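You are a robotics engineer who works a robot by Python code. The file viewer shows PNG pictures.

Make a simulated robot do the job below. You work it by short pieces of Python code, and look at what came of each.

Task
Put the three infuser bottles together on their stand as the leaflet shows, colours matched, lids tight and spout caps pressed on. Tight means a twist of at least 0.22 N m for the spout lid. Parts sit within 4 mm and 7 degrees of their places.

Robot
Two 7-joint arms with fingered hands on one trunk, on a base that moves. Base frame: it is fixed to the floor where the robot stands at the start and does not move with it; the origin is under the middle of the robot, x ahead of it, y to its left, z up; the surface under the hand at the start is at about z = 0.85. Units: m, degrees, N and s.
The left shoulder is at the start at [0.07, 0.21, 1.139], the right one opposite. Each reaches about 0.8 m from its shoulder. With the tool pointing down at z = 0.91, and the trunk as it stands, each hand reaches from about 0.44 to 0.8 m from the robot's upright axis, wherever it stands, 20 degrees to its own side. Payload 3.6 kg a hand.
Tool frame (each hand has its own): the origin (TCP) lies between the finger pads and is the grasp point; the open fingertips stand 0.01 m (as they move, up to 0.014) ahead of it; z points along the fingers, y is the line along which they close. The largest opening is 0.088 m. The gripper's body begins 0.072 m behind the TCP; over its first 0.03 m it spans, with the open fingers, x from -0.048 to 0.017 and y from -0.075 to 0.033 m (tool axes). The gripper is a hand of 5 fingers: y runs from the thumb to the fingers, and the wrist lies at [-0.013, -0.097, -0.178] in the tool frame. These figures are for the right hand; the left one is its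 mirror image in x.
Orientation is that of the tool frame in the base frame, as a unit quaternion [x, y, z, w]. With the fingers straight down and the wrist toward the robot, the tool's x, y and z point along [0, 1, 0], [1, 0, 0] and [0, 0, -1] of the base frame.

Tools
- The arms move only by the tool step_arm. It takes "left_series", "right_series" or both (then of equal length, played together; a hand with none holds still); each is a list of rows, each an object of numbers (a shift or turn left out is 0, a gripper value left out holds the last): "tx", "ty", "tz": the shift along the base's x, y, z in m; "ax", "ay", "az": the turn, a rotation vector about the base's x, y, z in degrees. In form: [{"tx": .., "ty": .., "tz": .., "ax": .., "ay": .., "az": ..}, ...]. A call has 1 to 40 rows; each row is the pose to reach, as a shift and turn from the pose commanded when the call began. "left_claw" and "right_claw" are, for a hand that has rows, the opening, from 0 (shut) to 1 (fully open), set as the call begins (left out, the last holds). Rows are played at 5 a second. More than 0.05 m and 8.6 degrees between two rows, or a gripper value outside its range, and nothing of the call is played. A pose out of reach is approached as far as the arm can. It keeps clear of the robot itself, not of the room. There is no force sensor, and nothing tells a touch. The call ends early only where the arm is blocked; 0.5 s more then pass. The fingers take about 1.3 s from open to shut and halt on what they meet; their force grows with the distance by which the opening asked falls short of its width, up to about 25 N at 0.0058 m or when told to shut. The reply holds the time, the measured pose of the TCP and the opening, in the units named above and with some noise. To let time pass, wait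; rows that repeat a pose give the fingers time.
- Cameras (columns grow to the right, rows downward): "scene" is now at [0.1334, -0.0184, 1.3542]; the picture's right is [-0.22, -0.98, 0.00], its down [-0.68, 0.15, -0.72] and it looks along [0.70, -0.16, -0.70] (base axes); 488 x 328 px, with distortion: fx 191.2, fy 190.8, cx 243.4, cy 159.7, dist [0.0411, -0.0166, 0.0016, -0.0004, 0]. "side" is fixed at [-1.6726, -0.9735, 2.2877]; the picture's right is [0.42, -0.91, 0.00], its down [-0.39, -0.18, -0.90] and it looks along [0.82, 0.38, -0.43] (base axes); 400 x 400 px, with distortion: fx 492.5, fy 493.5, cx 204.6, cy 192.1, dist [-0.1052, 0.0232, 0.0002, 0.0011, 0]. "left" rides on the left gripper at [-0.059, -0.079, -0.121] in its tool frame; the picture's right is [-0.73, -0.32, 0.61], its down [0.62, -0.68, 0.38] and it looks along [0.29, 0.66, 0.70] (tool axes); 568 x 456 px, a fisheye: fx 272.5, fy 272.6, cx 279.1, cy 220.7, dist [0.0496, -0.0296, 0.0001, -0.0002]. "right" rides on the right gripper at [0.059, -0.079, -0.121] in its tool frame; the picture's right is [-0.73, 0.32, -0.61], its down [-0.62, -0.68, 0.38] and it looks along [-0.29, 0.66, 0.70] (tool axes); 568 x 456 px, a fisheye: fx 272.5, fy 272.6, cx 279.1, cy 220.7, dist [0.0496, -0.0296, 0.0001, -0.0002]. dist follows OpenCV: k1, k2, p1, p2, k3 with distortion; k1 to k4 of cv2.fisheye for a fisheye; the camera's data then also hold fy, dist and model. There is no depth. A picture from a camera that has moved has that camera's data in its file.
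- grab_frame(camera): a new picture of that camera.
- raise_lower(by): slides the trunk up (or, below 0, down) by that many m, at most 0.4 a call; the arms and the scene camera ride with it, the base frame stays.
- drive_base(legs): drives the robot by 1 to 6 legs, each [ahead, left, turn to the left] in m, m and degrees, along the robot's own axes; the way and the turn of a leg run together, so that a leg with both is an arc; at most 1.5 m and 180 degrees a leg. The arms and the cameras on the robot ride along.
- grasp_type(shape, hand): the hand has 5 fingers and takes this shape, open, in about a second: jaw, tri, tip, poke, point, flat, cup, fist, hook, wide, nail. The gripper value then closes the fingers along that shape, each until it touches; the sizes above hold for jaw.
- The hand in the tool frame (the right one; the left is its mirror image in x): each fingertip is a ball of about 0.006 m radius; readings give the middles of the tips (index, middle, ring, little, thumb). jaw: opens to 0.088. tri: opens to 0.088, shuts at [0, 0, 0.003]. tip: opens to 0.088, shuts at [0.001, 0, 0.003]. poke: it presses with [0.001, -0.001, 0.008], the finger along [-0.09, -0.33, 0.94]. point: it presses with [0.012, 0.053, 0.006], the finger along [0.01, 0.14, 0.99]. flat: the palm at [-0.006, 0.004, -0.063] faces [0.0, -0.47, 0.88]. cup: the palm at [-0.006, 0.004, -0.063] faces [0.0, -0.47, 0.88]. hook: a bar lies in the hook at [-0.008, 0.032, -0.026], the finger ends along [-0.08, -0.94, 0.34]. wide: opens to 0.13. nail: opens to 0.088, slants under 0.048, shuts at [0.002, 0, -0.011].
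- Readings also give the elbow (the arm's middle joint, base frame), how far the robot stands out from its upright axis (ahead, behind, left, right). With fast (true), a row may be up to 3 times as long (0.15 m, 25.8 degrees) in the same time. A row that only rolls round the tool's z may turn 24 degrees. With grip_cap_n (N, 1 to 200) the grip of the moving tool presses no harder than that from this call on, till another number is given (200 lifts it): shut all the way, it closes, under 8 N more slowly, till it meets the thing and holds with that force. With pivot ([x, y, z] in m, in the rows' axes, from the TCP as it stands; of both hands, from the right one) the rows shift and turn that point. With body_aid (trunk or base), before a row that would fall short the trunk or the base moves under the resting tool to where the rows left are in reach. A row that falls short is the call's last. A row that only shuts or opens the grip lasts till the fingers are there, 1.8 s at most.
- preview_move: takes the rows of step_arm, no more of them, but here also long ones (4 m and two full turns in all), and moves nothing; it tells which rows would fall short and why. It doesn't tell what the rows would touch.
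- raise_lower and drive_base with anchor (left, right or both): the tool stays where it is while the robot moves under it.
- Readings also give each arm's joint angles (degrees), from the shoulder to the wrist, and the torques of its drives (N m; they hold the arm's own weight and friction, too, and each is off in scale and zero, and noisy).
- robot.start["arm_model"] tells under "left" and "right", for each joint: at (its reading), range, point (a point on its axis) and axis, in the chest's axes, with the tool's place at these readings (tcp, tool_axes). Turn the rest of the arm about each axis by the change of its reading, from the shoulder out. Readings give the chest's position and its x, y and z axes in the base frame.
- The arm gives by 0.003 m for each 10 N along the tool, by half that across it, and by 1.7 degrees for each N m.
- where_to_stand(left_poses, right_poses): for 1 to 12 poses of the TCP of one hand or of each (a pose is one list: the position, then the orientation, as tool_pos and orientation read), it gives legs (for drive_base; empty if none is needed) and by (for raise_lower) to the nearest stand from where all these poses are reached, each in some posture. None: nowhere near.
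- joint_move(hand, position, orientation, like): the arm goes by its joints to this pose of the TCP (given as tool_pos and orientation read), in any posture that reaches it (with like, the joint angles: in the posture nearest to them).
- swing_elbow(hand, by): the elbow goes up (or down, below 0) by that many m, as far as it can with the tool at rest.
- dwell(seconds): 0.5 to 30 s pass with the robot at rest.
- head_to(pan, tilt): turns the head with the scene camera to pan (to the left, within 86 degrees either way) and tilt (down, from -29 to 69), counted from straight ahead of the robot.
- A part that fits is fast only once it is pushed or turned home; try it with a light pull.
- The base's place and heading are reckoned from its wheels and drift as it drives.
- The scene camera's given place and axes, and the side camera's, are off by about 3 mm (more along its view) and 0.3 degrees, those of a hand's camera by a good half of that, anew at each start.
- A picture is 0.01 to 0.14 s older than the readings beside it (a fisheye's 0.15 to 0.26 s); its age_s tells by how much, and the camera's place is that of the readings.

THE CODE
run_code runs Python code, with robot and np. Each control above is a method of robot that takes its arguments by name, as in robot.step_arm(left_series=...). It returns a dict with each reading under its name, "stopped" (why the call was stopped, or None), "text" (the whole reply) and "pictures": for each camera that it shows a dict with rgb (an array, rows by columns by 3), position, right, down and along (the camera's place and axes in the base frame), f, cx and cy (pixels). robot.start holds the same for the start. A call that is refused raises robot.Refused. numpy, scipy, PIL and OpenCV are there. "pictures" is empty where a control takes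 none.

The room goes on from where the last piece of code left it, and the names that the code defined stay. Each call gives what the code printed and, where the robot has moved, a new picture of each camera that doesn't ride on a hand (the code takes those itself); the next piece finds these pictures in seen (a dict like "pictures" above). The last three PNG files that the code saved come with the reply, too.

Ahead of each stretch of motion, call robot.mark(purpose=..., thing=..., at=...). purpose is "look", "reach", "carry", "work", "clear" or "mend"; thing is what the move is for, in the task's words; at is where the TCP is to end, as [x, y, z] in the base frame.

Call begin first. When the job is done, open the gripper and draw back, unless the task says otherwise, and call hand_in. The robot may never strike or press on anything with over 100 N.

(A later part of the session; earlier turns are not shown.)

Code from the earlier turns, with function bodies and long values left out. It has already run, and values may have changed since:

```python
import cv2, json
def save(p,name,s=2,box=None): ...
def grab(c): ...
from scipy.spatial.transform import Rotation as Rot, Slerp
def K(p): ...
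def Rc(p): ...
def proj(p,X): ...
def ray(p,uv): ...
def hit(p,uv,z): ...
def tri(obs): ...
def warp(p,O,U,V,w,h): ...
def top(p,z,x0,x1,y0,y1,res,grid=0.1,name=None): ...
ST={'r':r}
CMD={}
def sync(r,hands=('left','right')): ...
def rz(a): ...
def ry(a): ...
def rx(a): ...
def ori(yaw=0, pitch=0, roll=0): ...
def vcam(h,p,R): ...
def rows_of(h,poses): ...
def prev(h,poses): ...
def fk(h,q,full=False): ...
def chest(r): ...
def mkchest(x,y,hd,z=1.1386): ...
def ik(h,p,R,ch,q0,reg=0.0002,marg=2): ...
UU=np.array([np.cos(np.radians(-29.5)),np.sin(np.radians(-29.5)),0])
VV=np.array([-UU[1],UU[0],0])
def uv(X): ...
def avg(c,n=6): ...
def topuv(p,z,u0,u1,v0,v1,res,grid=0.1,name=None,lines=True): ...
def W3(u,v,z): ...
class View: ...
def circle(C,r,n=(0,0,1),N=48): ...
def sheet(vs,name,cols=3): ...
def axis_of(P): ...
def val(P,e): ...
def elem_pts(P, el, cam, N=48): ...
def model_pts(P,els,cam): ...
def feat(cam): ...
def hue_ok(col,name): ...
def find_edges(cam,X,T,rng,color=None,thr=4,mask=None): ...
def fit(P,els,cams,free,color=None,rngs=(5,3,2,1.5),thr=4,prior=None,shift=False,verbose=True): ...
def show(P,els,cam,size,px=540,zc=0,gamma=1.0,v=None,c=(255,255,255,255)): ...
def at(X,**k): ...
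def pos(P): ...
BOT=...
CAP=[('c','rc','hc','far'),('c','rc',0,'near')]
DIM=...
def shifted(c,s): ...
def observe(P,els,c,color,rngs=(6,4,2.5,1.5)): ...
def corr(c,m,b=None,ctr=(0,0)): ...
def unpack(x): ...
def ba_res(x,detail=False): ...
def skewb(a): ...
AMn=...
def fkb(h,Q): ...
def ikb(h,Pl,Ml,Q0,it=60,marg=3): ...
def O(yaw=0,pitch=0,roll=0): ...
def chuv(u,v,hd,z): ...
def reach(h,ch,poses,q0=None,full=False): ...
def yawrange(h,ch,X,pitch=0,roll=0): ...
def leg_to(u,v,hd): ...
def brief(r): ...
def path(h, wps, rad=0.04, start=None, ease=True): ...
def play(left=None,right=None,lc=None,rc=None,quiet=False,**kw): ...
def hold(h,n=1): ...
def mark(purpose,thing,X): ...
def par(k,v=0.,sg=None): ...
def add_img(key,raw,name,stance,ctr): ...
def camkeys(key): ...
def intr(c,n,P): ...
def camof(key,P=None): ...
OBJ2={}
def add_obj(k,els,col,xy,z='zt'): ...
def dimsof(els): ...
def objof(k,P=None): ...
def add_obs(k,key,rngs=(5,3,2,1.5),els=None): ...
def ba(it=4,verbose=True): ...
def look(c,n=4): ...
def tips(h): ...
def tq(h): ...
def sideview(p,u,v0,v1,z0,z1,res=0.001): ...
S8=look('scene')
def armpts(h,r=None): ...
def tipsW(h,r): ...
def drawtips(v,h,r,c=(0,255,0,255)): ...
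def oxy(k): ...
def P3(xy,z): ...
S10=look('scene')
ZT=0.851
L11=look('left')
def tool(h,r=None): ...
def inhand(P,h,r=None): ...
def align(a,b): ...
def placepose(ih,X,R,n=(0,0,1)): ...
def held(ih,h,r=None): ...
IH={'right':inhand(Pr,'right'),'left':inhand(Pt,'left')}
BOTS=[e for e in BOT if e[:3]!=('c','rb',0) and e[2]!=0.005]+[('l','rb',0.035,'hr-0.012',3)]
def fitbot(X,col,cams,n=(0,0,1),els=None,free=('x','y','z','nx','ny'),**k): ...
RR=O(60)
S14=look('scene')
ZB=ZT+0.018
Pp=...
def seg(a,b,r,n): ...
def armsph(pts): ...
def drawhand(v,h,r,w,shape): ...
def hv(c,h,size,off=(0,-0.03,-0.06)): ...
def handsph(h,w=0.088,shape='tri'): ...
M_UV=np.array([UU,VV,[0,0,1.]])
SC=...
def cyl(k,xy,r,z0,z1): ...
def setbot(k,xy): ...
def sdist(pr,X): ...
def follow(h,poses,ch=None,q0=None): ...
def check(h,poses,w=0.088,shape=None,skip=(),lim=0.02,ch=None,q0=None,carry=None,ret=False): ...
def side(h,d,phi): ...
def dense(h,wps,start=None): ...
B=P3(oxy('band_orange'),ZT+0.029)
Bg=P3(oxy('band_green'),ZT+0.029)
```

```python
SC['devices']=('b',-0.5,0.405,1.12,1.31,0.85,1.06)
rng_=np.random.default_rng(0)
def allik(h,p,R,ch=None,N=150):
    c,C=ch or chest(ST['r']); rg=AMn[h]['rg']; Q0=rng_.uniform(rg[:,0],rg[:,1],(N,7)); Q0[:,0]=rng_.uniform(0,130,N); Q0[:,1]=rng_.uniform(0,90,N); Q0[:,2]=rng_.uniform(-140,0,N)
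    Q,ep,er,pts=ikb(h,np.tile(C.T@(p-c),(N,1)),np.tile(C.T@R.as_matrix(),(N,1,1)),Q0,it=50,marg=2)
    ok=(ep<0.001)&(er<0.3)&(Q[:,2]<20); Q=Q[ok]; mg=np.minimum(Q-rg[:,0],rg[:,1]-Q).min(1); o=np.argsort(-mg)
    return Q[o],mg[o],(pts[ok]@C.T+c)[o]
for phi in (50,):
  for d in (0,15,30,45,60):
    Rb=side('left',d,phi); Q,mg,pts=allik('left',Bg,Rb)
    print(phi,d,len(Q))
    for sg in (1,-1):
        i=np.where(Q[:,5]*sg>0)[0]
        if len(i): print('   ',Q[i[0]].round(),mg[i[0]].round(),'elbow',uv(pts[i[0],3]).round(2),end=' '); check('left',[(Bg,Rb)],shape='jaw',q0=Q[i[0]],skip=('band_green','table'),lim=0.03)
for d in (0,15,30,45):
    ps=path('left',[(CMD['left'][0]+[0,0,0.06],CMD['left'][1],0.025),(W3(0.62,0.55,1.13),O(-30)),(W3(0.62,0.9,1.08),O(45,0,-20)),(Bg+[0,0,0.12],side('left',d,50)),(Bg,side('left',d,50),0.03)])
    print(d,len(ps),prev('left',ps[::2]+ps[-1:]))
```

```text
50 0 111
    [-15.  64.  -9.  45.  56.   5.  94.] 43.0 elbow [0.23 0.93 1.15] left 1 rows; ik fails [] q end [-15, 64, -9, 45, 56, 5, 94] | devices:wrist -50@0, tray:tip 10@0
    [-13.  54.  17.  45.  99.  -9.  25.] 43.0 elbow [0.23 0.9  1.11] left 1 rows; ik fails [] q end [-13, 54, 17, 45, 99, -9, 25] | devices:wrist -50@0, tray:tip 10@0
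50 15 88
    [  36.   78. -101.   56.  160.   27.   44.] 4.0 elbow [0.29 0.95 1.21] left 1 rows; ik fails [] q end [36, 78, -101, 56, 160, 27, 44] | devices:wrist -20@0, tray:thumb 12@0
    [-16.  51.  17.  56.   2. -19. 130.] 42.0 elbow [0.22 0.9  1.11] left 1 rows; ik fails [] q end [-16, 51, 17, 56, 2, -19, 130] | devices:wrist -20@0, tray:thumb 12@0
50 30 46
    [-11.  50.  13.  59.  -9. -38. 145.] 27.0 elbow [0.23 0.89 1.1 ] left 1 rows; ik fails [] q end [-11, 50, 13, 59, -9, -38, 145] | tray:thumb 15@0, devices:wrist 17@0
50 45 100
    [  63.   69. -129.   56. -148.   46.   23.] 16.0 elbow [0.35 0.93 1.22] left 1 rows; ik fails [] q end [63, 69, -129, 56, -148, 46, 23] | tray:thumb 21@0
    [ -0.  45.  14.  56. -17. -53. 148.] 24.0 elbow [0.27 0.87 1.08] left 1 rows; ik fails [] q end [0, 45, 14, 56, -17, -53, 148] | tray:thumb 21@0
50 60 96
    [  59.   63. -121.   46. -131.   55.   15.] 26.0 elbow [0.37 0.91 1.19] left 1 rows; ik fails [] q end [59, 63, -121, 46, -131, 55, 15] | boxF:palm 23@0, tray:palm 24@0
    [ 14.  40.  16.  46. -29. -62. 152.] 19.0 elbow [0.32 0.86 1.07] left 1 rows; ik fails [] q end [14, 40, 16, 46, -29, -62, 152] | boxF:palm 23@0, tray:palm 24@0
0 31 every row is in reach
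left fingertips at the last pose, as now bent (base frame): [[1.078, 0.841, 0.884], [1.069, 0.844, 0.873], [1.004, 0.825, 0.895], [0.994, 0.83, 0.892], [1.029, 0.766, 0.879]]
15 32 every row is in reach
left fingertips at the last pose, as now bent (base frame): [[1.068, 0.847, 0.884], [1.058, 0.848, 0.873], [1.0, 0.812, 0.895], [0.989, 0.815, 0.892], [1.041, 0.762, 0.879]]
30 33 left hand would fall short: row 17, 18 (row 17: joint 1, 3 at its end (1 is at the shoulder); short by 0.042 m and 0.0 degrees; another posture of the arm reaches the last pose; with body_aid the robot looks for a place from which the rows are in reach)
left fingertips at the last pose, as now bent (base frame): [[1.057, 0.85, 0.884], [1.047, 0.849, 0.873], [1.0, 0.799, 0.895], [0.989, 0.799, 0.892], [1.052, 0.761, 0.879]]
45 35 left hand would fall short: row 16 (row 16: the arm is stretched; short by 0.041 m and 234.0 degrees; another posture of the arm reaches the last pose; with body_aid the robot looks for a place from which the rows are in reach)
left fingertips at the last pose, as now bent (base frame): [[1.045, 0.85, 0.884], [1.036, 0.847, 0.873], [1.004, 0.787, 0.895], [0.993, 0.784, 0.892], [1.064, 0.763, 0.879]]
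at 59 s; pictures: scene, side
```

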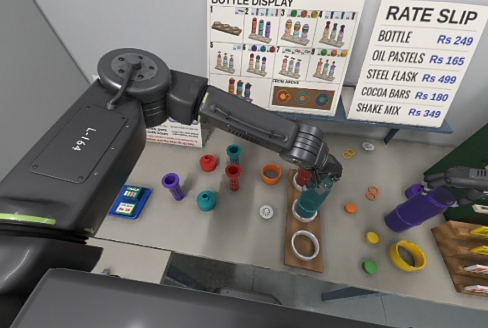

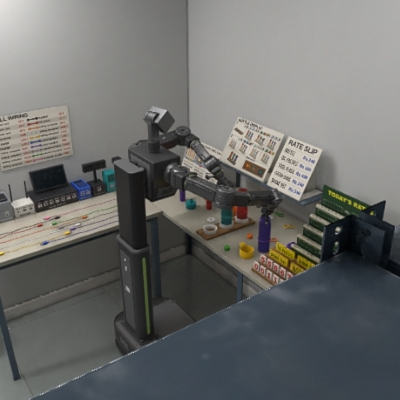

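```python
def pv(h,ps):
    k=int(np.ceil(len(ps)/39)); t=prev(h,ps[::-1][::k][::-1]); return t.split('\n')[0][:330]
cands={}
for nm,mid in {'a':[(W3(0.62,0.55,1.14),side('left',-90,45)),(W3(0.62,0.85,1.08),side('left',-20,50))],
               'b':[(W3(0.64,0.55,1.13),side('left',-100,40)),(W3(0.66,0.9,1.04),side('left',-30,50)),(W3(0.56,1.14,1.0),side('left',15,50))],
               'c':[(W3(0.62,0.55,1.14),side('left',-80,60)),(W3(0.62,0.85,1.10),side('left',-10,70)),(W3(0.56,1.14,1.02),side('left',25,60))]}.items():
    for d in (35,45):
        ps=path('left',[(CMD['left'][0]+[0,0,0.06],CMD['left'][1],0.025)]+mid+[(Bg+[0,0,0.08],side('left',d,50)),(Bg,side('left',d,50),0.03)])
        cands[nm,d]=ps; print(nm,d,len(ps),pv('left',ps)); check('left',ps,shape='jaw',skip=('band_green','table'),lim=0.03)
```

```text
a 35 34 left hand would fall short: row 30, 31, 32, 33, 34 (row 30: joint 3, 7 at its end (1 is at the shoulder); short by 0.032 m and 4.0 degrees; another posture of the arm reaches the last pose; with body_aid the robot looks for a place from which the rows are in reach)
left 34 rows; ik fails [28, 29, 30, 31] q end [-7, 64, -15, 59, 0, -45, 170] | teal.neck:tip 14@0, tray:thumb 16@33, teal:tip 24@0, devices:wrist 26@31
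a 45 34 left hand would fall short: row 29, 30, 31, 32, 33, 34 (row 29: joint 1, 3 at its end (1 is at the shoulder); short by 0.029 m and 239.0 degrees; another posture of the arm reaches the last pose; with body_aid the robot looks for a place from which the rows are in reach)
left 34 rows; ik fails [27, 28, 29, 30, 31, 32, 33] q end [41, 45, -144, 3, 93, -29, 171] | teal.neck:tip 14@0, tray:thumb 21@33, teal:tip 24@0
b 35 32 left hand would fall short: row 28, 29, 30, 31, 32 (row 28: joint 3, 7 at its end (1 is at the shoulder); short by 0.019 m and 4.0 degrees; another posture of the arm reaches the last pose; with body_aid the robot looks for a place from which the rows are in reach)
left 32 rows; ik fails [27, 28, 29] q end [-7, 64, -15, 59, 0, -45, 170] | teal.neck:tip 14@0, tray:thumb 16@31, teal:tip 24@0, devices:wrist 26@29
b 45 33 left hand would fall short: row 28, 29, 30, 31, 32, 33 (row 28: joint 3, 7 at its end (1 is at the shoulder); short by 0.01 m and 3.0 degrees; another posture of the arm reaches the last pose; with body_aid the robot looks for a place from which the rows are in reach)
left 33 rows; ik fails [27, 28, 29, 30, 31, 32] q end [41, 45, -144, 3, 93, -29, 171] | teal.neck:tip 14@0, tray:thumb 21@32, teal:tip 24@0
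c 35 36 left hand would fall short: row 17, 18, 32 (row 17: joint 4 at its end (1 is at the shoulder); short by 0.018 m and 5.0 degrees; another posture of the arm reaches the last pose; with body_aid the robot looks for a place from which the rows are in reach)
left 36 rows; ik fails [16, 17, 18, 20, 21, 22, 23, 24, 25, 26, 27, 28, 29, 30, 31, 32, 33] q end [-7, 64, -15, 59, 0, -45, 170] | teal.neck:tip 14@0, tray:thumb 16@35, teal:tip 24@0, devices:wrist 26@33
c 45 36 left hand would fall short: row 17, 18, 31, 32, 33, 34, 35, 36 (row 17: joint 4 at its end (1 is at the shoulder); short by 0.021 m and 5.0 degrees; another posture of the arm reaches the last pose; with body_aid the robot looks for a place from which the rows are in reach)
left 36 rows; ik fails [16, 17, 18, 20, 21, 22, 23, 24, 25, 26, 27, 28, 29, 30, 31, 32, 33, 34, 35] q end [41, 45, -144, 3, 93, -29, 171] | teal.neck:tip 14@0, tray:thumb 21@35, teal:tip 24@0
at 59 s; pictures: scene, side
```

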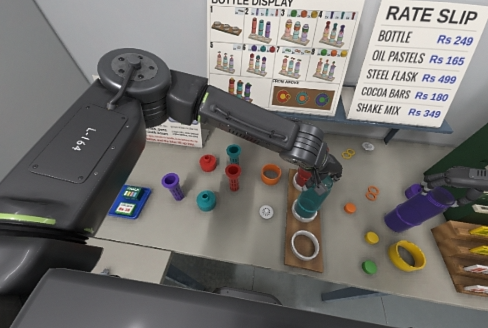

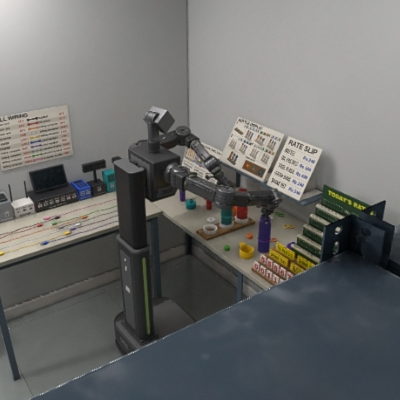

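```python
sync(ST['r']); IH['right']=inhand(Pp,'right')
pl=path('left',[(CMD['left'][0]+[0,0,0.06],CMD['left'][1],0.025),(W3(0.62,0.56,1.13),O(-65))],rad=0.03)
p,R=placepose(IH['right'],P3(oxy('sP'),0.902),O(90))
pr=path('right',[(CMD['right'][0]+[0,0,0.075],RR,0.022),(W3(0.51,0.17,1.113),O(78),0.03),(p+[0,0,0.02],R,0.028),(p,R,0.012)],rad=0.03)
print(pv('left',pl),pv('right',pr+[(p-[0,0,0.034],R)]))
ld=(np.array([IH['right'][0]+IH['right'][1]*z for z in np.linspace(0.025,0.17,8)]),np.full(8,0.034))
check('left',pl,w=0.078); check('right',pr,w=0.055,skip=('purple','table'),carry=ld)
```

```text
every row is in reach every row is in reach
left 10 rows; ik fails [] q end [108, 56, -108, 121, 100, -46, -5] | teal.neck:tip 10@0
right 18 rows; ik fails [] q end [94, 76, -99, 142, 103, -52, -30] |
at 59 s; pictures: scene, side
```

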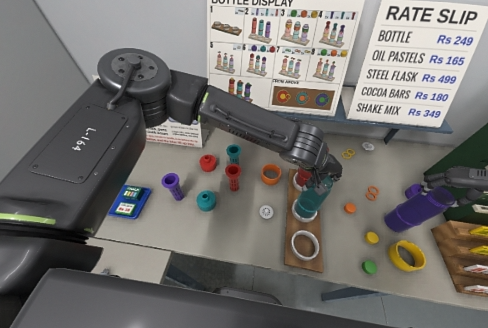

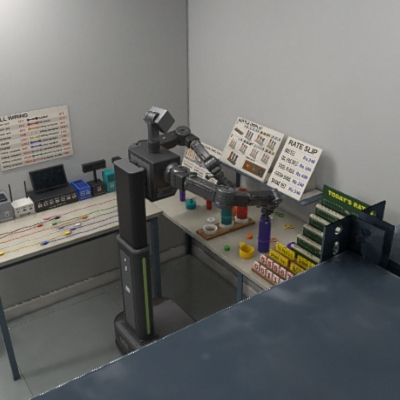

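```python
mark('carry','purple bottle',p-[0,0,0.033])
r=play(left=pl,right=pr); print(tips('right')[[0,1,4]])
L17=look('left'); R17=look('right'); S17=look('scene')
X,n=held(IH['right'],'right'); Pp=fitbot(X,'purple',[L17,S17,R17],n)
Ps=fit(at(P3(oxy('sP'),ZT),**DIM),[('c','rso','hso','side',0.6),('c','rso','tb','near',0.5)],[L17,S17,R17],['x','y'],None,rngs=(2,1.5)); print(uv(pos(Ps)),uv(oxy('sP')))
sheet([show(Pp,BOT,c,0.28,zc=0.08) for c in (L17,S17,R17)],'a.png'); save(L17,'l.png',2)
```

```text
t 65.8 stopped None base uv [0.181 0.44 ] 0.9 chest z 1.2939
  left [0.6199 0.5612 1.1291] yaw/pitch/roll -65.3 0.2 0.2 w 0.0777 tri q [ 108   56 -108  121   99  -45   -5] err [-0.1  1.2 -0.9] 0.5
  right [0.4864 0.2944 1.0903] yaw/pitch/roll 89.8 0.4 -0.6 w 0.0455 tri q [  95   77 -102  142  103  -51  -30] err [ 0.2  1.9 -0.4] 0.5
[[ 0.0081  0.0295  0.004 ]
 [-0.0083  0.0291  0.0035]
 [ 0.0001 -0.0325  0.0021]]
x=0.5696(0.6) y=0.0156(0.6) z=0.9011(0.5) nx=-0.0134(4.6) ny=-0.0014(4.6) n [60, 30, 33] e 0.47 
  bottom [0.4881 0.294  0.9011] top [0.4859 0.2925 1.0975] tilt [-0.6 -0.4]
x=0.5674(0.4) y=0.0148(0.7) n [30, 34, 29] e 0.53 
[0.4865 0.2923 0.851 ] [0.4864 0.293 ]
at 66 s; pictures: scene, side, a.png, l.png
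```

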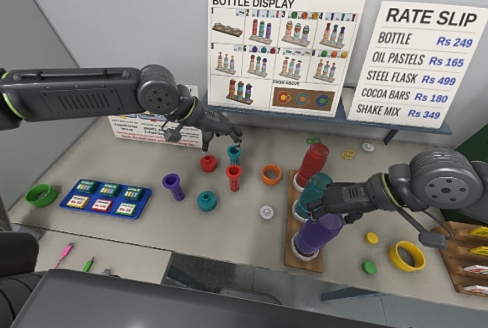

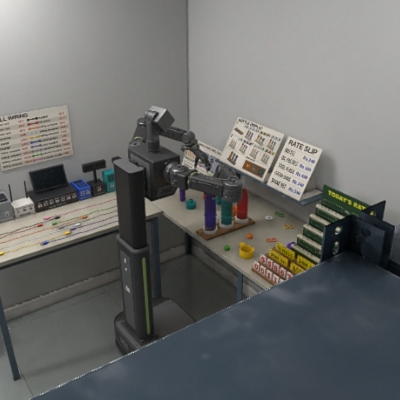

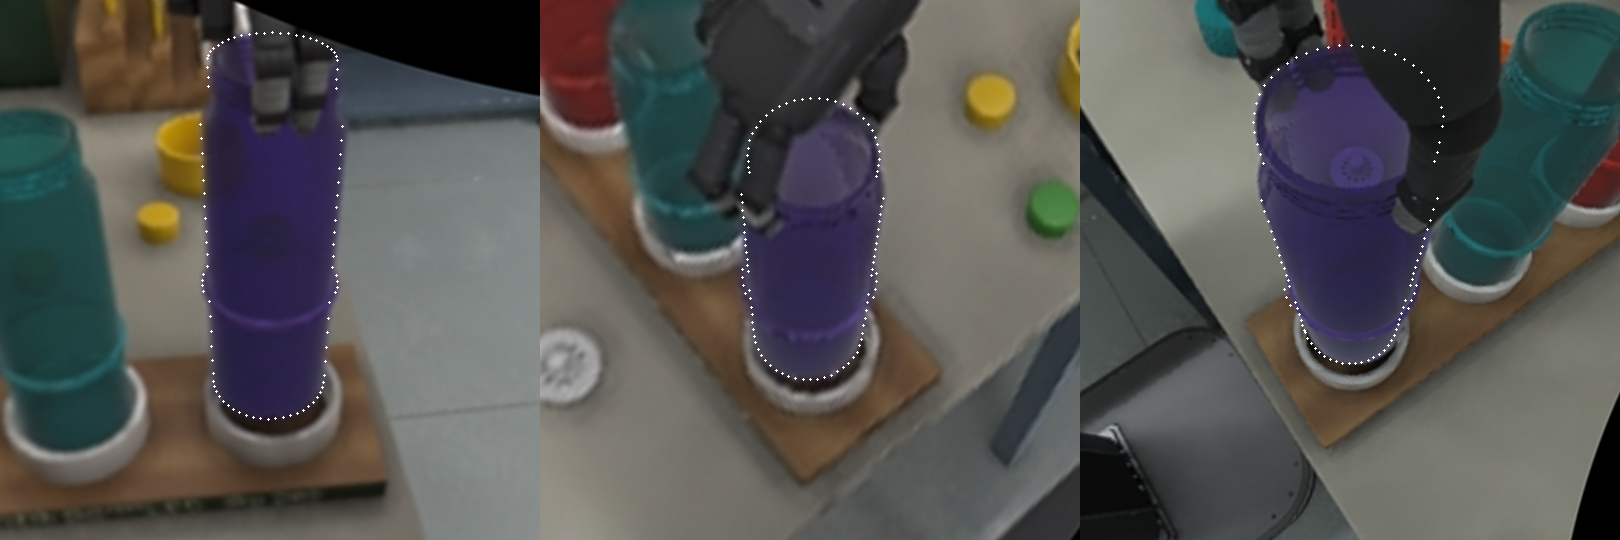

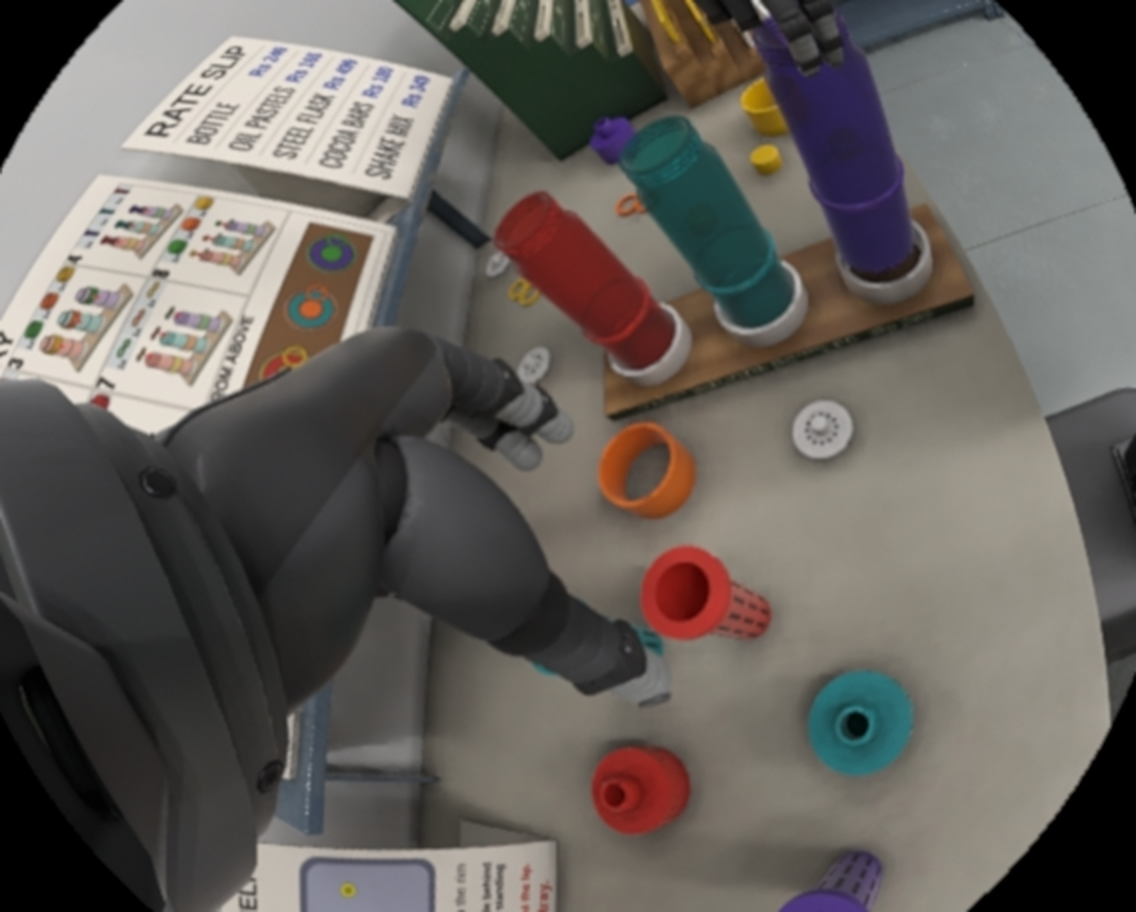

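```python
g=robot.grab_frame(camera='right'); print(g.keys()); print(g.get('time_s'),g.get('right_tool_pos'),ST['r']['right_tool_pos'],g['pictures']['right']['position'],R17['raw']['position'])
L18=look('left'); R18=look('right'); S18=look('scene')
print([float(np.abs(a['rgb'].astype(float)-b['rgb']).mean()) for a,b in ((L17,L18),(R17,R18),(S17,S18))])
Pp=fitbot(X,'purple',[L18,S18,R18],n,shift=1)
for c in (L18,S18,R18):
    Ps=fit(at(P3(oxy('sP'),ZT),**DIM),[('c','rso','hso','side',0.6),('c','rso','tb','near',0.5)],[c],['x','y'],None,rngs=(2,1.5),verbose=False); print(uv(pos(Ps)),Ps['_e'])
    Ps=fit(at(P3(oxy('cap_yellow'),ZT),**DIM),CAP,[c],['x','y'],'yellow',rngs=(2,1.5),verbose=False); print('   ycap',uv(pos(Ps))-uv(P3(oxy('cap_yellow'),ZT)),Ps['_e'])
```

```text
dict_keys(['stopped', 'text', 'taken', 'pictures'])
None None [0.5683, 0.0167, 1.0903] [ 0.4771 -0.0234  1.2097] [ 0.4771 -0.0234  1.2097]
[1.109050685693106, 3.3886726793509596, 0.43237288417966147]
x=0.5732(0.7) y=0.0165(0.6) z=0.8996(0.5) nx=-0.0260(3.4) ny=-0.0023(2.8) n [57, 31, 36] e 0.30 [[0.4, -2.3], [0.5, 0.6], [0.2, 0.1]]
  bottom [0.4908 0.2966 0.8996] top [0.4865 0.2937 1.096 ] tilt [-1.2 -0.9]
[0.4859 0.2937 0.851 ] 0.24659421612367724
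   ycap [-0.0004  0.0007  0.    ] 0.052278630846378286
[0.4867 0.2935 0.851 ] 0.158604287517215
   ycap [-0.0008  0.0014  0.    ] 0.058699460111195624
[0.4867 0.2914 0.851 ] 0.11321596853611732
numpy/_core/fromnumeric.py:3860: RuntimeWarning: Mean of empty slice.
  return _methods._mean(a, axis=axis, dtype=dtype,
numpy/_core/_methods.py:144: RuntimeWarning: invalid value encountered in scalar divide
  ret = ret.dtype.type(ret / rcount)
   ycap [0. 0. 0.] nan
at 66 s; pictures: none, as the robot has not moved
```

```python
fr=[robot.grab_frame(camera='right') for i in range(4)]
print([(f['taken'],f['pictures']['right']['age_s']) for f in fr]); print(fr[0]['text'][:500])
r=robot.dwell(seconds=0.5); brief(r)
L19=look('left'); R19=look('right'); S19=look('scene')
def flow(a,b,box):
    g=lambda c:cv2.cvtColor(c['rgb'],cv2.COLOR_RGB2GRAY).astype(np.float32)[box[1]:box[3],box[0]:box[2]]
    return np.round(cv2.phaseCorrelate(g(a),g(b),cv2.createHanningWindow((box[2]-box[0],box[3]-box[1]),cv2.CV_32F))[0],2)
for a,b in ((R17,R18),(R18,R19),(L17,L18),(L18,L19)): print(flow(a,b,(100,30,260,160)),a['rgb'].mean().round(1),b['rgb'].mean().round(1),(b['position']-a['position'])*1000)
X,n=held(IH['right'],'right')
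Pp=fitbot(X,'purple',[L19,S19,R19],n)
for c in (L19,S19,R19):
    Ps=fit(at(P3(oxy('sP'),ZT),**DIM),[('c','rso','hso','side',0.6),('c','rso','tb','near',0.5)],[c],['x','y'],None,rngs=(2,1.5),verbose=False); print(uv(pos(Ps)),Ps['_e'])
sheet([show(Pp,BOT,c,0.28,zc=0.08) for c in (L19,S19,R19)],'a.png')
```

```text
[('', 0.194), ('', 0.194), ('', 0.194), ('', 0.194)]
taken
t 66.3 stopped None base uv [0.181 0.44 ] 0.9 chest z 1.288
  left [0.6189 0.5624 1.1282] yaw/pitch/roll -65.3 0.2 0.2 w 0.0777 tri q [ 108   56 -108  121  100  -46   -5] err [-1.1  2.4 -1.8] 0.5
  right [0.4858 0.2945 1.0905] yaw/pitch/roll 89.7 0.5 -0.5 w 0.0455 tri q [  96   77 -101  142  104  -52  -30] err [-0.4  2.  -0.2] 0.5
[-0.02  0.49] 77.1 80.5 [0. 0. 0.]
[-0.18  0.55] 80.5 78.0 [-0.2003  0.2004  1.1996]
[-0.01  0.51] 97.6 98.6 [0. 0. 0.]
[0.49 0.63] 98.6 98.0 [ 0.3036 -0.4008  0.8994]
x=0.5691(0.7) y=0.0159(0.6) z=0.9023(0.6) nx=-0.0104(5.8) ny=-0.0023(5.1) n [58, 25, 36] e 0.48 
  bottom [0.4875 0.2941 0.9023] top [0.486  0.2927 1.0987] tilt [-0.5 -0.4]
[0.4856 0.2932 0.851 ] 0.21240875961067424
[0.4866 0.2931 0.851 ] 0.19701585743330519
[0.4865 0.2915 0.851 ] 0.08456837797567623
at 66 s; pictures: scene, side, a.png
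```

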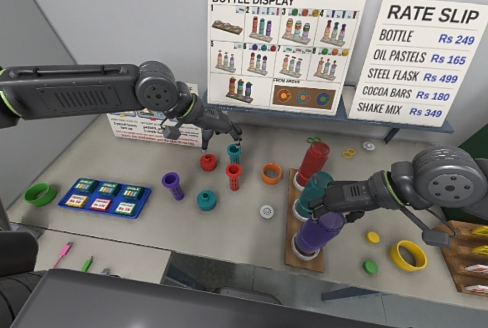

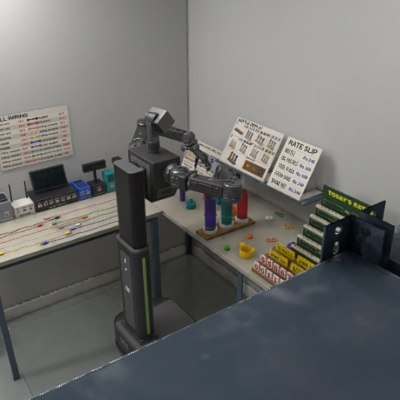

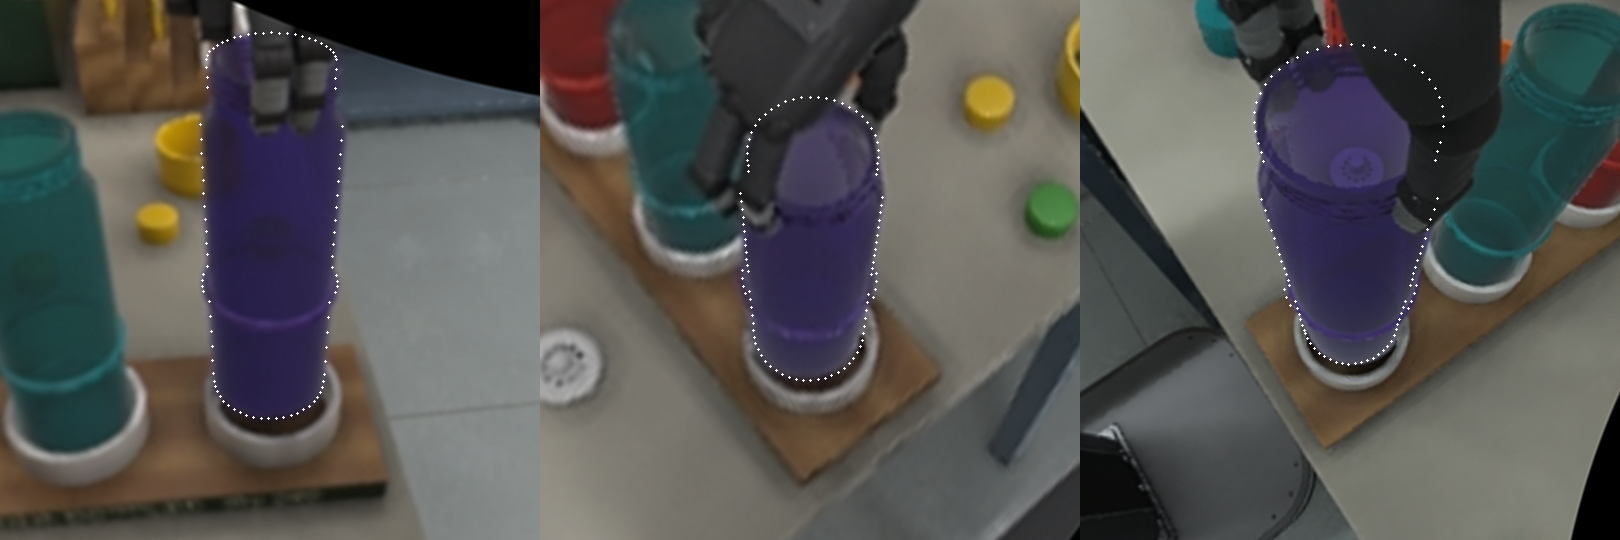

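```python
Pp=fitbot(W3(0.491,0.295,0.901),'purple',[L19,S19,R19],W3(-0.025,-0.01,1),rngs=(5,4,3,3,2,2,1.5))
sheet([show(Pp,BOT,c,0.28,zc=0.08) for c in (L19,S19,R19)]+[show(Pp,BOT,c,0.12,zc=0.0,gamma=0.7) for c in (L19,S19,R19)],'a.png')
```

```text
x=0.5690(0.6) y=0.0159(0.6) z=0.9023(0.6) nx=-0.0097(5.8) ny=-0.0023(5.0) n [57, 25, 37] e 0.48 
  bottom [0.4874 0.294  0.9023] top [0.486  0.2927 1.0988] tilt [-0.4 -0.4]
at 66 s; pictures: a.png
```

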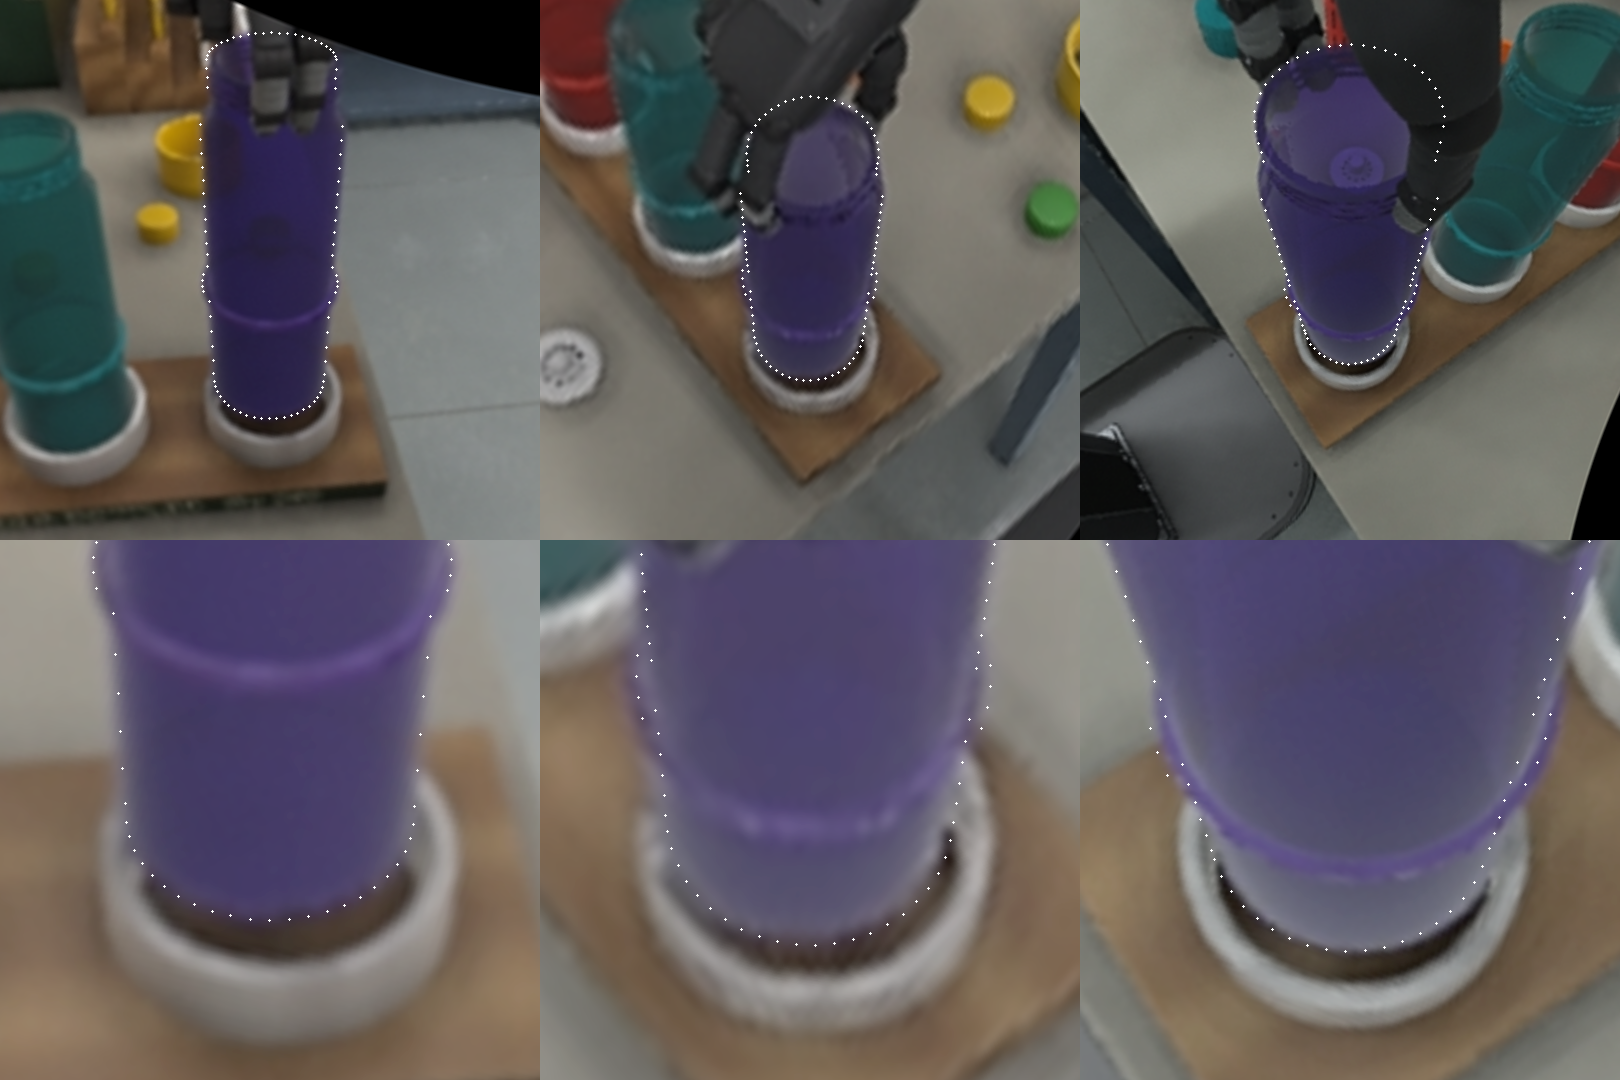

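```python
sync(ST['r'])
Xb=W3(0.4889,0.2946,0.902); nb=W3(0.486,0.2927,1.0985)-Xb; Pp.update(x=Xb[0],y=Xb[1],z=Xb[2],nx=nb[0]/nb[2],ny=nb[1]/nb[2])
IH['right']=inhand(Pp,'right')
p,R=placepose(IH['right'],P3(oxy('sP'),ZB),CMD['right'][1])
r=play(right=path('right',[(p+[0,0,0.027],R,0.004),(p+[0,0,0.0003],R,0.007)],rad=0.003)); print(tips('right')[[0,1,4]])
L20=look('left'); R20=look('right'); S20=look('scene')
X,n=held(IH['right'],'right'); print(uv(X)); Pp=fitbot(X,'purple',[L20,S20,R20],n,BOTS)
sheet([show(Pp,BOTS,c,0.28,zc=0.08) for c in (L20,S20,R20)],'a.png')
```

```text
t 68.1 stopped None base uv [0.181 0.44 ] 0.9 chest z 1.288
  left [0.6188 0.5624 1.128 ] yaw/pitch/roll -65.2 0.2 0.4 w 0.0777 tri q [ 108   56 -108  121  100  -46   -5] err [-0.1  0.  -0.2] 0.2
  right [0.4872 0.2937 1.0569] yaw/pitch/roll 89.8 -0.1 -0.0 w 0.0459 tri q [  91   76 -104  141   98  -49  -31] err [ 1.2 -1.  -0.9] 0.4
[[ 0.0071  0.0287  0.0047]
 [-0.0083  0.0291  0.0035]
 [ 0.0011 -0.032   0.0043]]
[0.4889 0.2919 0.8684]
x=0.5654(0.8) y=0.0165(0.6) z=0.8675(0.6) nx=0.0110(6.0) ny=-0.0086(4.7) n [34, 27, 26] e 0.38 
  bottom [0.484  0.2928 0.8675] top [0.4867 0.2924 1.0639] tilt [ 0.8 -0.1]
at 68 s; pictures: scene, side, a.png
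```

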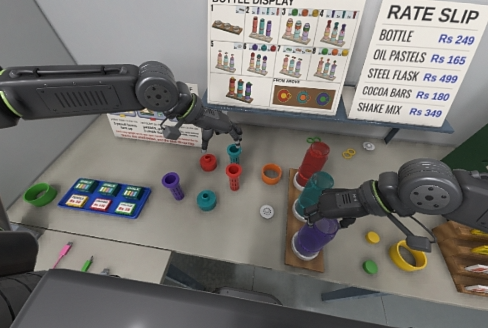

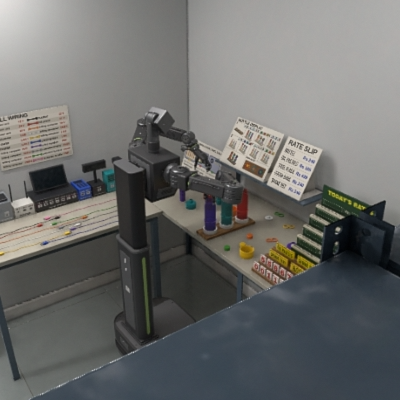

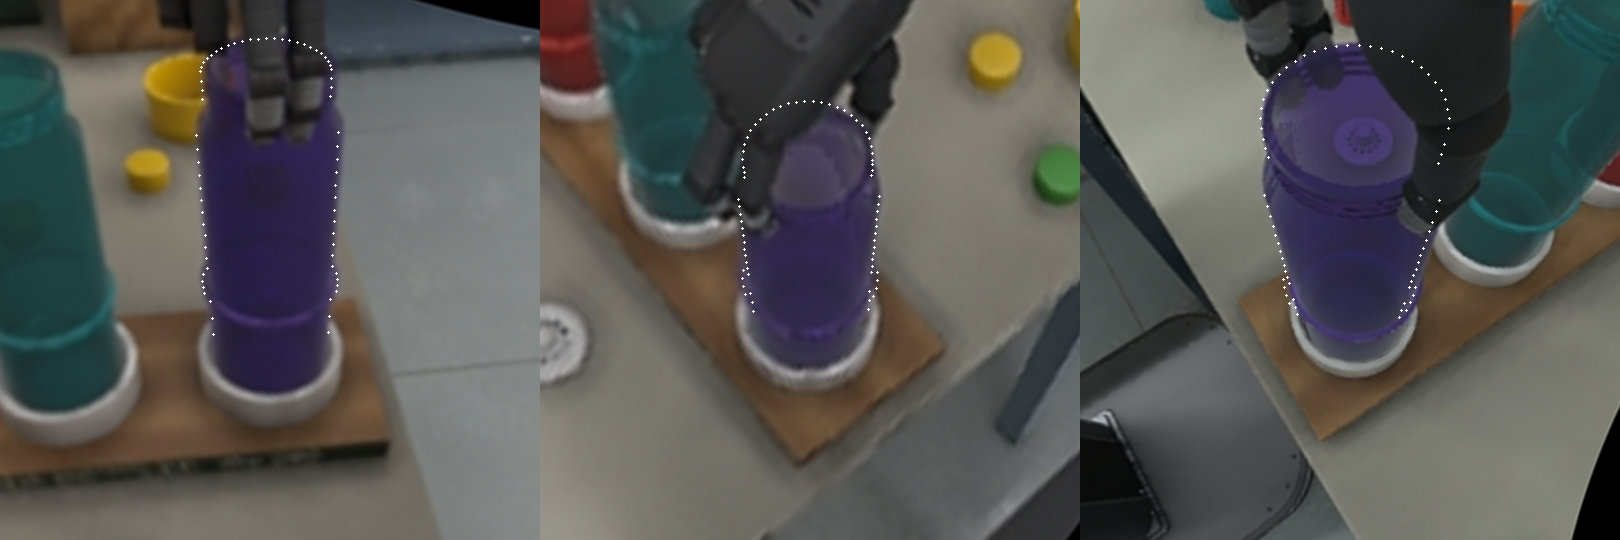

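```python
mark('clear','purple bottle',W3(0.56,0.08,1.14))
r=play(right=hold('right',2),rc=0.85,quiet=True)
pr=path('right',[(CMD['right'][0]+[0,0,0.06],CMD['right'][1],0.025),(W3(0.58,0.07,1.14),O(70))],rad=0.03)
r=play(right=pr)
def jcheck(h,q1,q0=None,w=0.088,shape=None,skip=(),lim=0.04,n=30):
    q0=np.array(ST['r'][h+'_joint angles'] if q0 is None else q0,float); Q=q0+np.outer(np.linspace(0,1,n),np.array(q1)-q0); c,C=chest(ST['r'])
    P,M,pts,_=fkb(h,Q); P=P@C.T+c; M=C@M; pts=pts@C.T+c; nm,Cs,rr=handsph(h,w,shape or ST['r'][h+'_shape']); res={}
    for i in range(n):
        n2,C2,r2=armsph(pts[i]); X=np.vstack([Cs@M[i].T+P[i],C2])@M_UV.T; Rr=np.r_[rr,r2]; N=nm+n2
        for k,pr in SC.items():
            if k in skip: continue
            d=sdist(pr,X)-Rr; j=d.argmin()
            if d[j]<res.get(k,(lim,))[0]: res[k]=(d[j],N[j],i)
    print('path',[uv(p).round(2).tolist() for p in P[::5]]); print(', '.join('%s:%s %.0f@%d'%(k,v[1],v[0]*1000,v[2]) for k,v in sorted(res.items(),key=lambda x:x[1][0])))
Rb=side('left',42,50); Hg=Bg+W3(0.02,-0.02,0.10)
for like in ([0,45,14,56,-17,-53,148],[0,55,0,56,-10,-53,158]):
    ok,Q,pts=reach('left',chest(ST['r']),[(Hg,Rb)],q0=like,full=True); print(ok,Q[0].round()); jcheck('left',Q[0])
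    check('left',path('left',[(Bg+[0,0,0.05],Rb),(Bg,Rb,0.02)],start=(Hg,Rb)),shape='jaw',q0=Q[0],skip=('band_green','table'),lim=0.03)
```

```text
t 72.6 stopped None base uv [0.181 0.44 ] 0.9 chest z 1.2881
  left [0.6199 0.561  1.1291] yaw/pitch/roll -65.2 0.2 0.4 w 0.0776 tri q [ 108   56 -108  121  100  -46   -5] err [ 1.  -1.4  0.9] 0.2
  right [0.579  0.0665 1.1405] yaw/pitch/roll 70.2 -0.2 0.1 w 0.0751 tri q [ 95  93 -89 107 122 -75 -58] err [-1.  -3.5  0.5] 0.3
[ True] [-10.  50.  22.  80.  -6. -68. 138.]
path [[0.62, 0.56, 1.13], [0.68, 0.56, 1.14], [0.75, 0.61, 1.13], [0.8, 0.71, 1.11], [0.79, 0.88, 1.05], [0.69, 1.06, 0.99]]
leaflet:tip 3@13, shelf:tip 8@14
left 5 rows; ik fails [] q end [-3, 45, 15, 59, -15, -51, 147] | tray:thumb 19@4
[ True] [-16.  62.  12.  80.   4. -68. 153.]
path [[0.62, 0.56, 1.13], [0.68, 0.58, 1.12], [0.73, 0.63, 1.09], [0.76, 0.75, 1.04], [0.74, 0.9, 0.99], [0.65, 1.07, 0.96]]
shelf:finger 9@12, leaflet:finger 20@11
left 5 rows; ik fails [] q end [-5, 54, 1, 59, -7, -52, 158] | tray:thumb 19@4
at 73 s; pictures: scene, side
```

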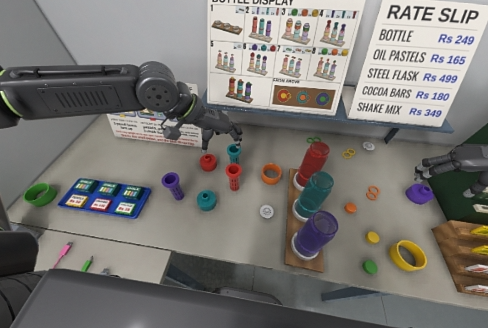

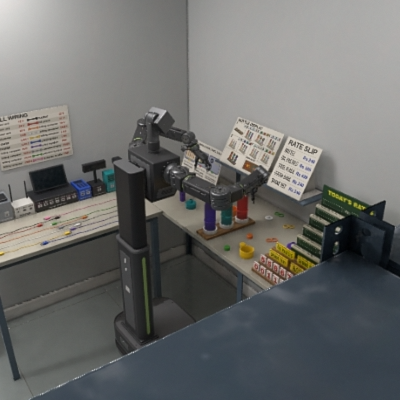

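```python
sync(ST['r'])
pl=path('left',[(W3(0.60,0.75,1.12),side('left',-85,35)),(W3(0.58,1.0,1.07),side('left',-25,50))],rad=0.08)
print(pv('left',pl)); check('left',pl,lim=0.04)
mark('reach','green band',Bg)
r=play(left=pl,lc=1,grip_cap_n=200)
Hg=Bg+W3(0.01,-0.01,0.075)
for like in ([0,45,14,56,-17,-53,148],[0,55,0,56,-10,-53,158]):
    ok,Q,pts=reach('left',chest(ST['r']),[(Hg,Rb)],q0=like,full=True); print(ok,Q[0].round()); jcheck('left',Q[0],shape='jaw')
L21=look('left'); save(L21,'l.png',2)
```

```text
every row is in reach
left 19 rows; ik fails [] q end [120, 123, -127, 113, 46, -31, 93] | 
t 76.9 stopped None base uv [0.181 0.44 ] 0.9 chest z 1.2885
  left [0.5815 1.0005 1.0695] yaw/pitch/roll 64.9 0.1 -50.2 w 0.0829 tri q [ 121  123 -127  113   47  -31   92] err [ 1.5  0.5 -0.5] 0.2
  right [0.58   0.067  1.1413] yaw/pitch/roll 70.1 -0.3 0.0 w 0.0751 tri q [ 95  92 -89 107 122 -75 -58] err [1.  0.5 0.8] 0.2
[ True] [ -9.  49.  21.  75.  -8. -63. 140.]
path [[0.58, 1.0, 1.07], [0.61, 1.07, 1.16], [0.68, 1.07, 1.22], [0.75, 1.05, 1.23], [0.76, 1.07, 1.18], [0.68, 1.14, 1.06]]

[ True] [-14.  61.   9.  75.   2. -64. 154.]
path [[0.58, 1.0, 1.07], [0.59, 1.08, 1.13], [0.64, 1.1, 1.18], [0.7, 1.09, 1.18], [0.72, 1.1, 1.12], [0.65, 1.15, 1.03]]
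at 77 s; pictures: scene, side, l.png
```

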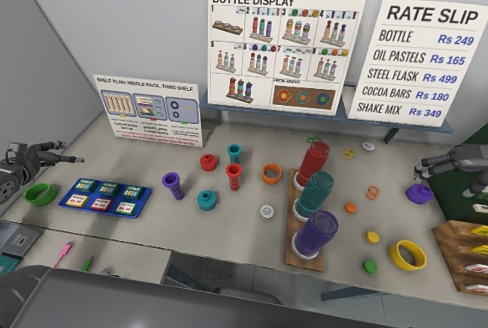

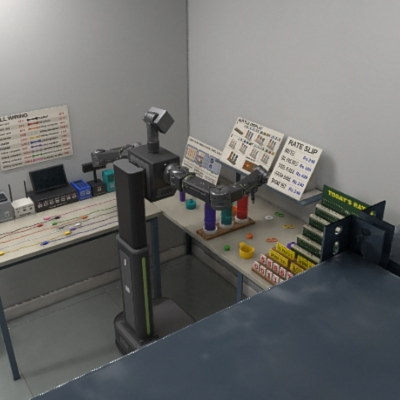

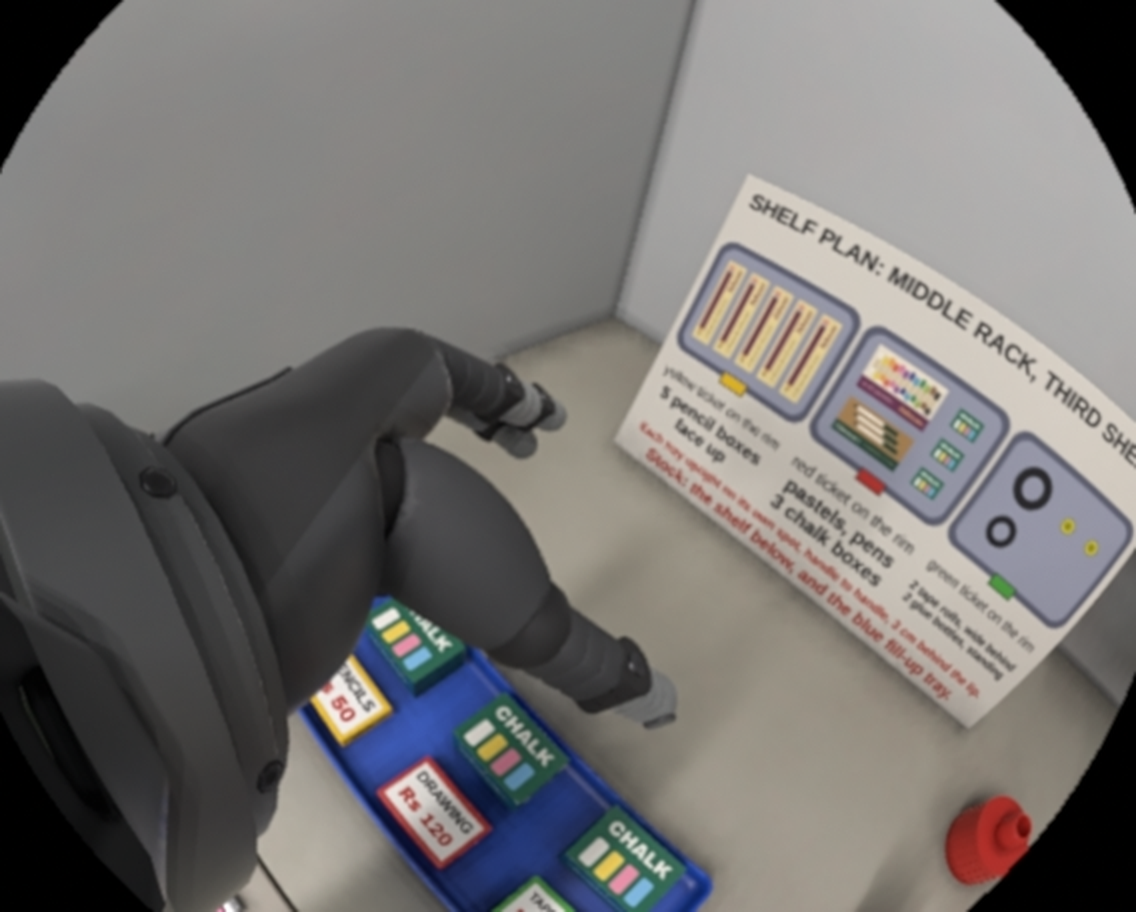

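```python
def swivel(h,q0=None,sgn=-1,ch=None,n=120):
    c,C=ch or chest(ST['r']); q=np.array(ST['r'][h+'_joint angles'] if q0 is None else q0,float)[None]; P0,M0,_,_=fkb(h,q); out=[]; prevn=None; rg=AMn[h]['rg']
    for i in range(n):
        P,M,pts,axs=fkb(h,q); J=np.concatenate([np.cross(axs,P[:,None]-pts)*4,axs],2)[0].T; nv=np.linalg.svd(J)[2][-1]
        if prevn is None:
            dz=sum(nv[k]*np.cross(axs[0,k],pts[0,3]-pts[0,k])[2] for k in range(3)); nv*=np.sign(dz)*sgn
        else: nv*=np.sign(nv@prevn)
        prevn=nv; out.append((q[0].copy(),pts[0,3]@C.T+c)); q2=q+nv*4
        if (q2<rg[:,0]+1).any() or (q2>rg[:,1]-1).any(): break
        q,_,_,_=ikb(h,P0,M0,q2,it=4,marg=1)
    return out
sw=swivel('left')
pl=path('left',[(Bg+W3(0.02,-0.03,0.10),Rb),(Bg+[0,0,0.05],Rb,0.03),(Bg,Rb,0.02)])
for q,e in sw[::8]:
    print(q.round(),uv(e).round(3),end=' '); check('left',pl,shape='jaw',q0=q,skip=('band_green','table'),lim=0.03)
```

```text
[ 121.  123. -127.  113.   47.  -31.   92.] [0.118 0.921 1.199] left 14 rows; ik fails [7, 8, 9, 10, 11, 12, 13] q end [169, 144, -146, 71, -15, -47, 131] | tray:thumb 19@13
[ 141.  133. -131.  113.   51.  -43.   74.] [0.129 0.891 1.127] left 14 rows; ik fails [7, 8, 9, 10, 11, 12, 13] q end [169, 144, -146, 71, -15, -47, 131] | tray:thumb 19@13
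[ 159.  145. -130.  113.   49.  -59.   58.] [0.171 0.844 1.057] left 14 rows; ik fails [7, 8, 9, 10, 11, 12, 13] q end [169, 144, -146, 71, -15, -47, 131] | tray:thumb 19@13
at 77 s; pictures: none, as the robot has not moved
```

```python
Hg=Bg+W3(0.02,-0.015,0.10)
ok,Q,pts=reach('left',chest(ST['r']),[(Hg,Rb)],q0=[-8,55,10,75,-4,-64,148],full=True); print(ok,Q[0].round()); jcheck('left',Q[0],shape='jaw',lim=0.08)
r=robot.grasp_type(shape='jaw',hand='left'); ST['r']=r
r=robot.joint_move(hand='left',position=Hg.tolist(),orientation=Rb.as_quat().tolist(),like=Q[0].tolist()); CMD['left']=[Hg,Rb]; brief(r); print(r['text'][:200]); print(tips('left'))
L22=look('left'); S22=look('scene'); save(L22,'l.png',2)
```

```text
[ True] [-12.  58.  15.  78.   0. -68. 146.]
path [[0.58, 1.0, 1.07], [0.59, 1.08, 1.14], [0.66, 1.08, 1.2], [0.72, 1.07, 1.2], [0.73, 1.08, 1.15], [0.67, 1.14, 1.06]]
devices:finger 51@29, lwall:tip 61@29, band_green:tip 68@29
t 82.2 stopped None base uv [0.181 0.44 ] 0.9 chest z 1.2877
  left [0.5368 1.2022 0.9798] yaw/pitch/roll 132.0 0.2 -49.9 w 0.0829 jaw q [-14  58  16  79   0 -68 146] err [ 0.5 -0.2 -0.2] 0.2
  right [0.5799 0.0674 1.1409] yaw/pitch/roll 70.1 -0.3 0.0 w 0.0751 tri q [ 97  92 -91 107 122 -75 -58] err [0.8 0.9 0.4] 0.2
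time_s: 82.2
left_tool_pos: [1.0592, 0.782, 0.9798]
left_orientation: [-0.099, 0.901, 0.047, 0.419]
left_width: 0.0829
left_shape: jaw
left_fingertips: [[-0.0049, 0.0499, 0.0027], [0.009, 0.05, 0.004]
[[-0.0049  0.0499  0.0027]
 [ 0.009   0.05    0.004 ]
 [ 0.023   0.0506  0.0006]
 [ 0.0363  0.0483 -0.0161]
 [-0.0005 -0.0505  0.0015]]
at 82 s; pictures: scene, side, l.png
```

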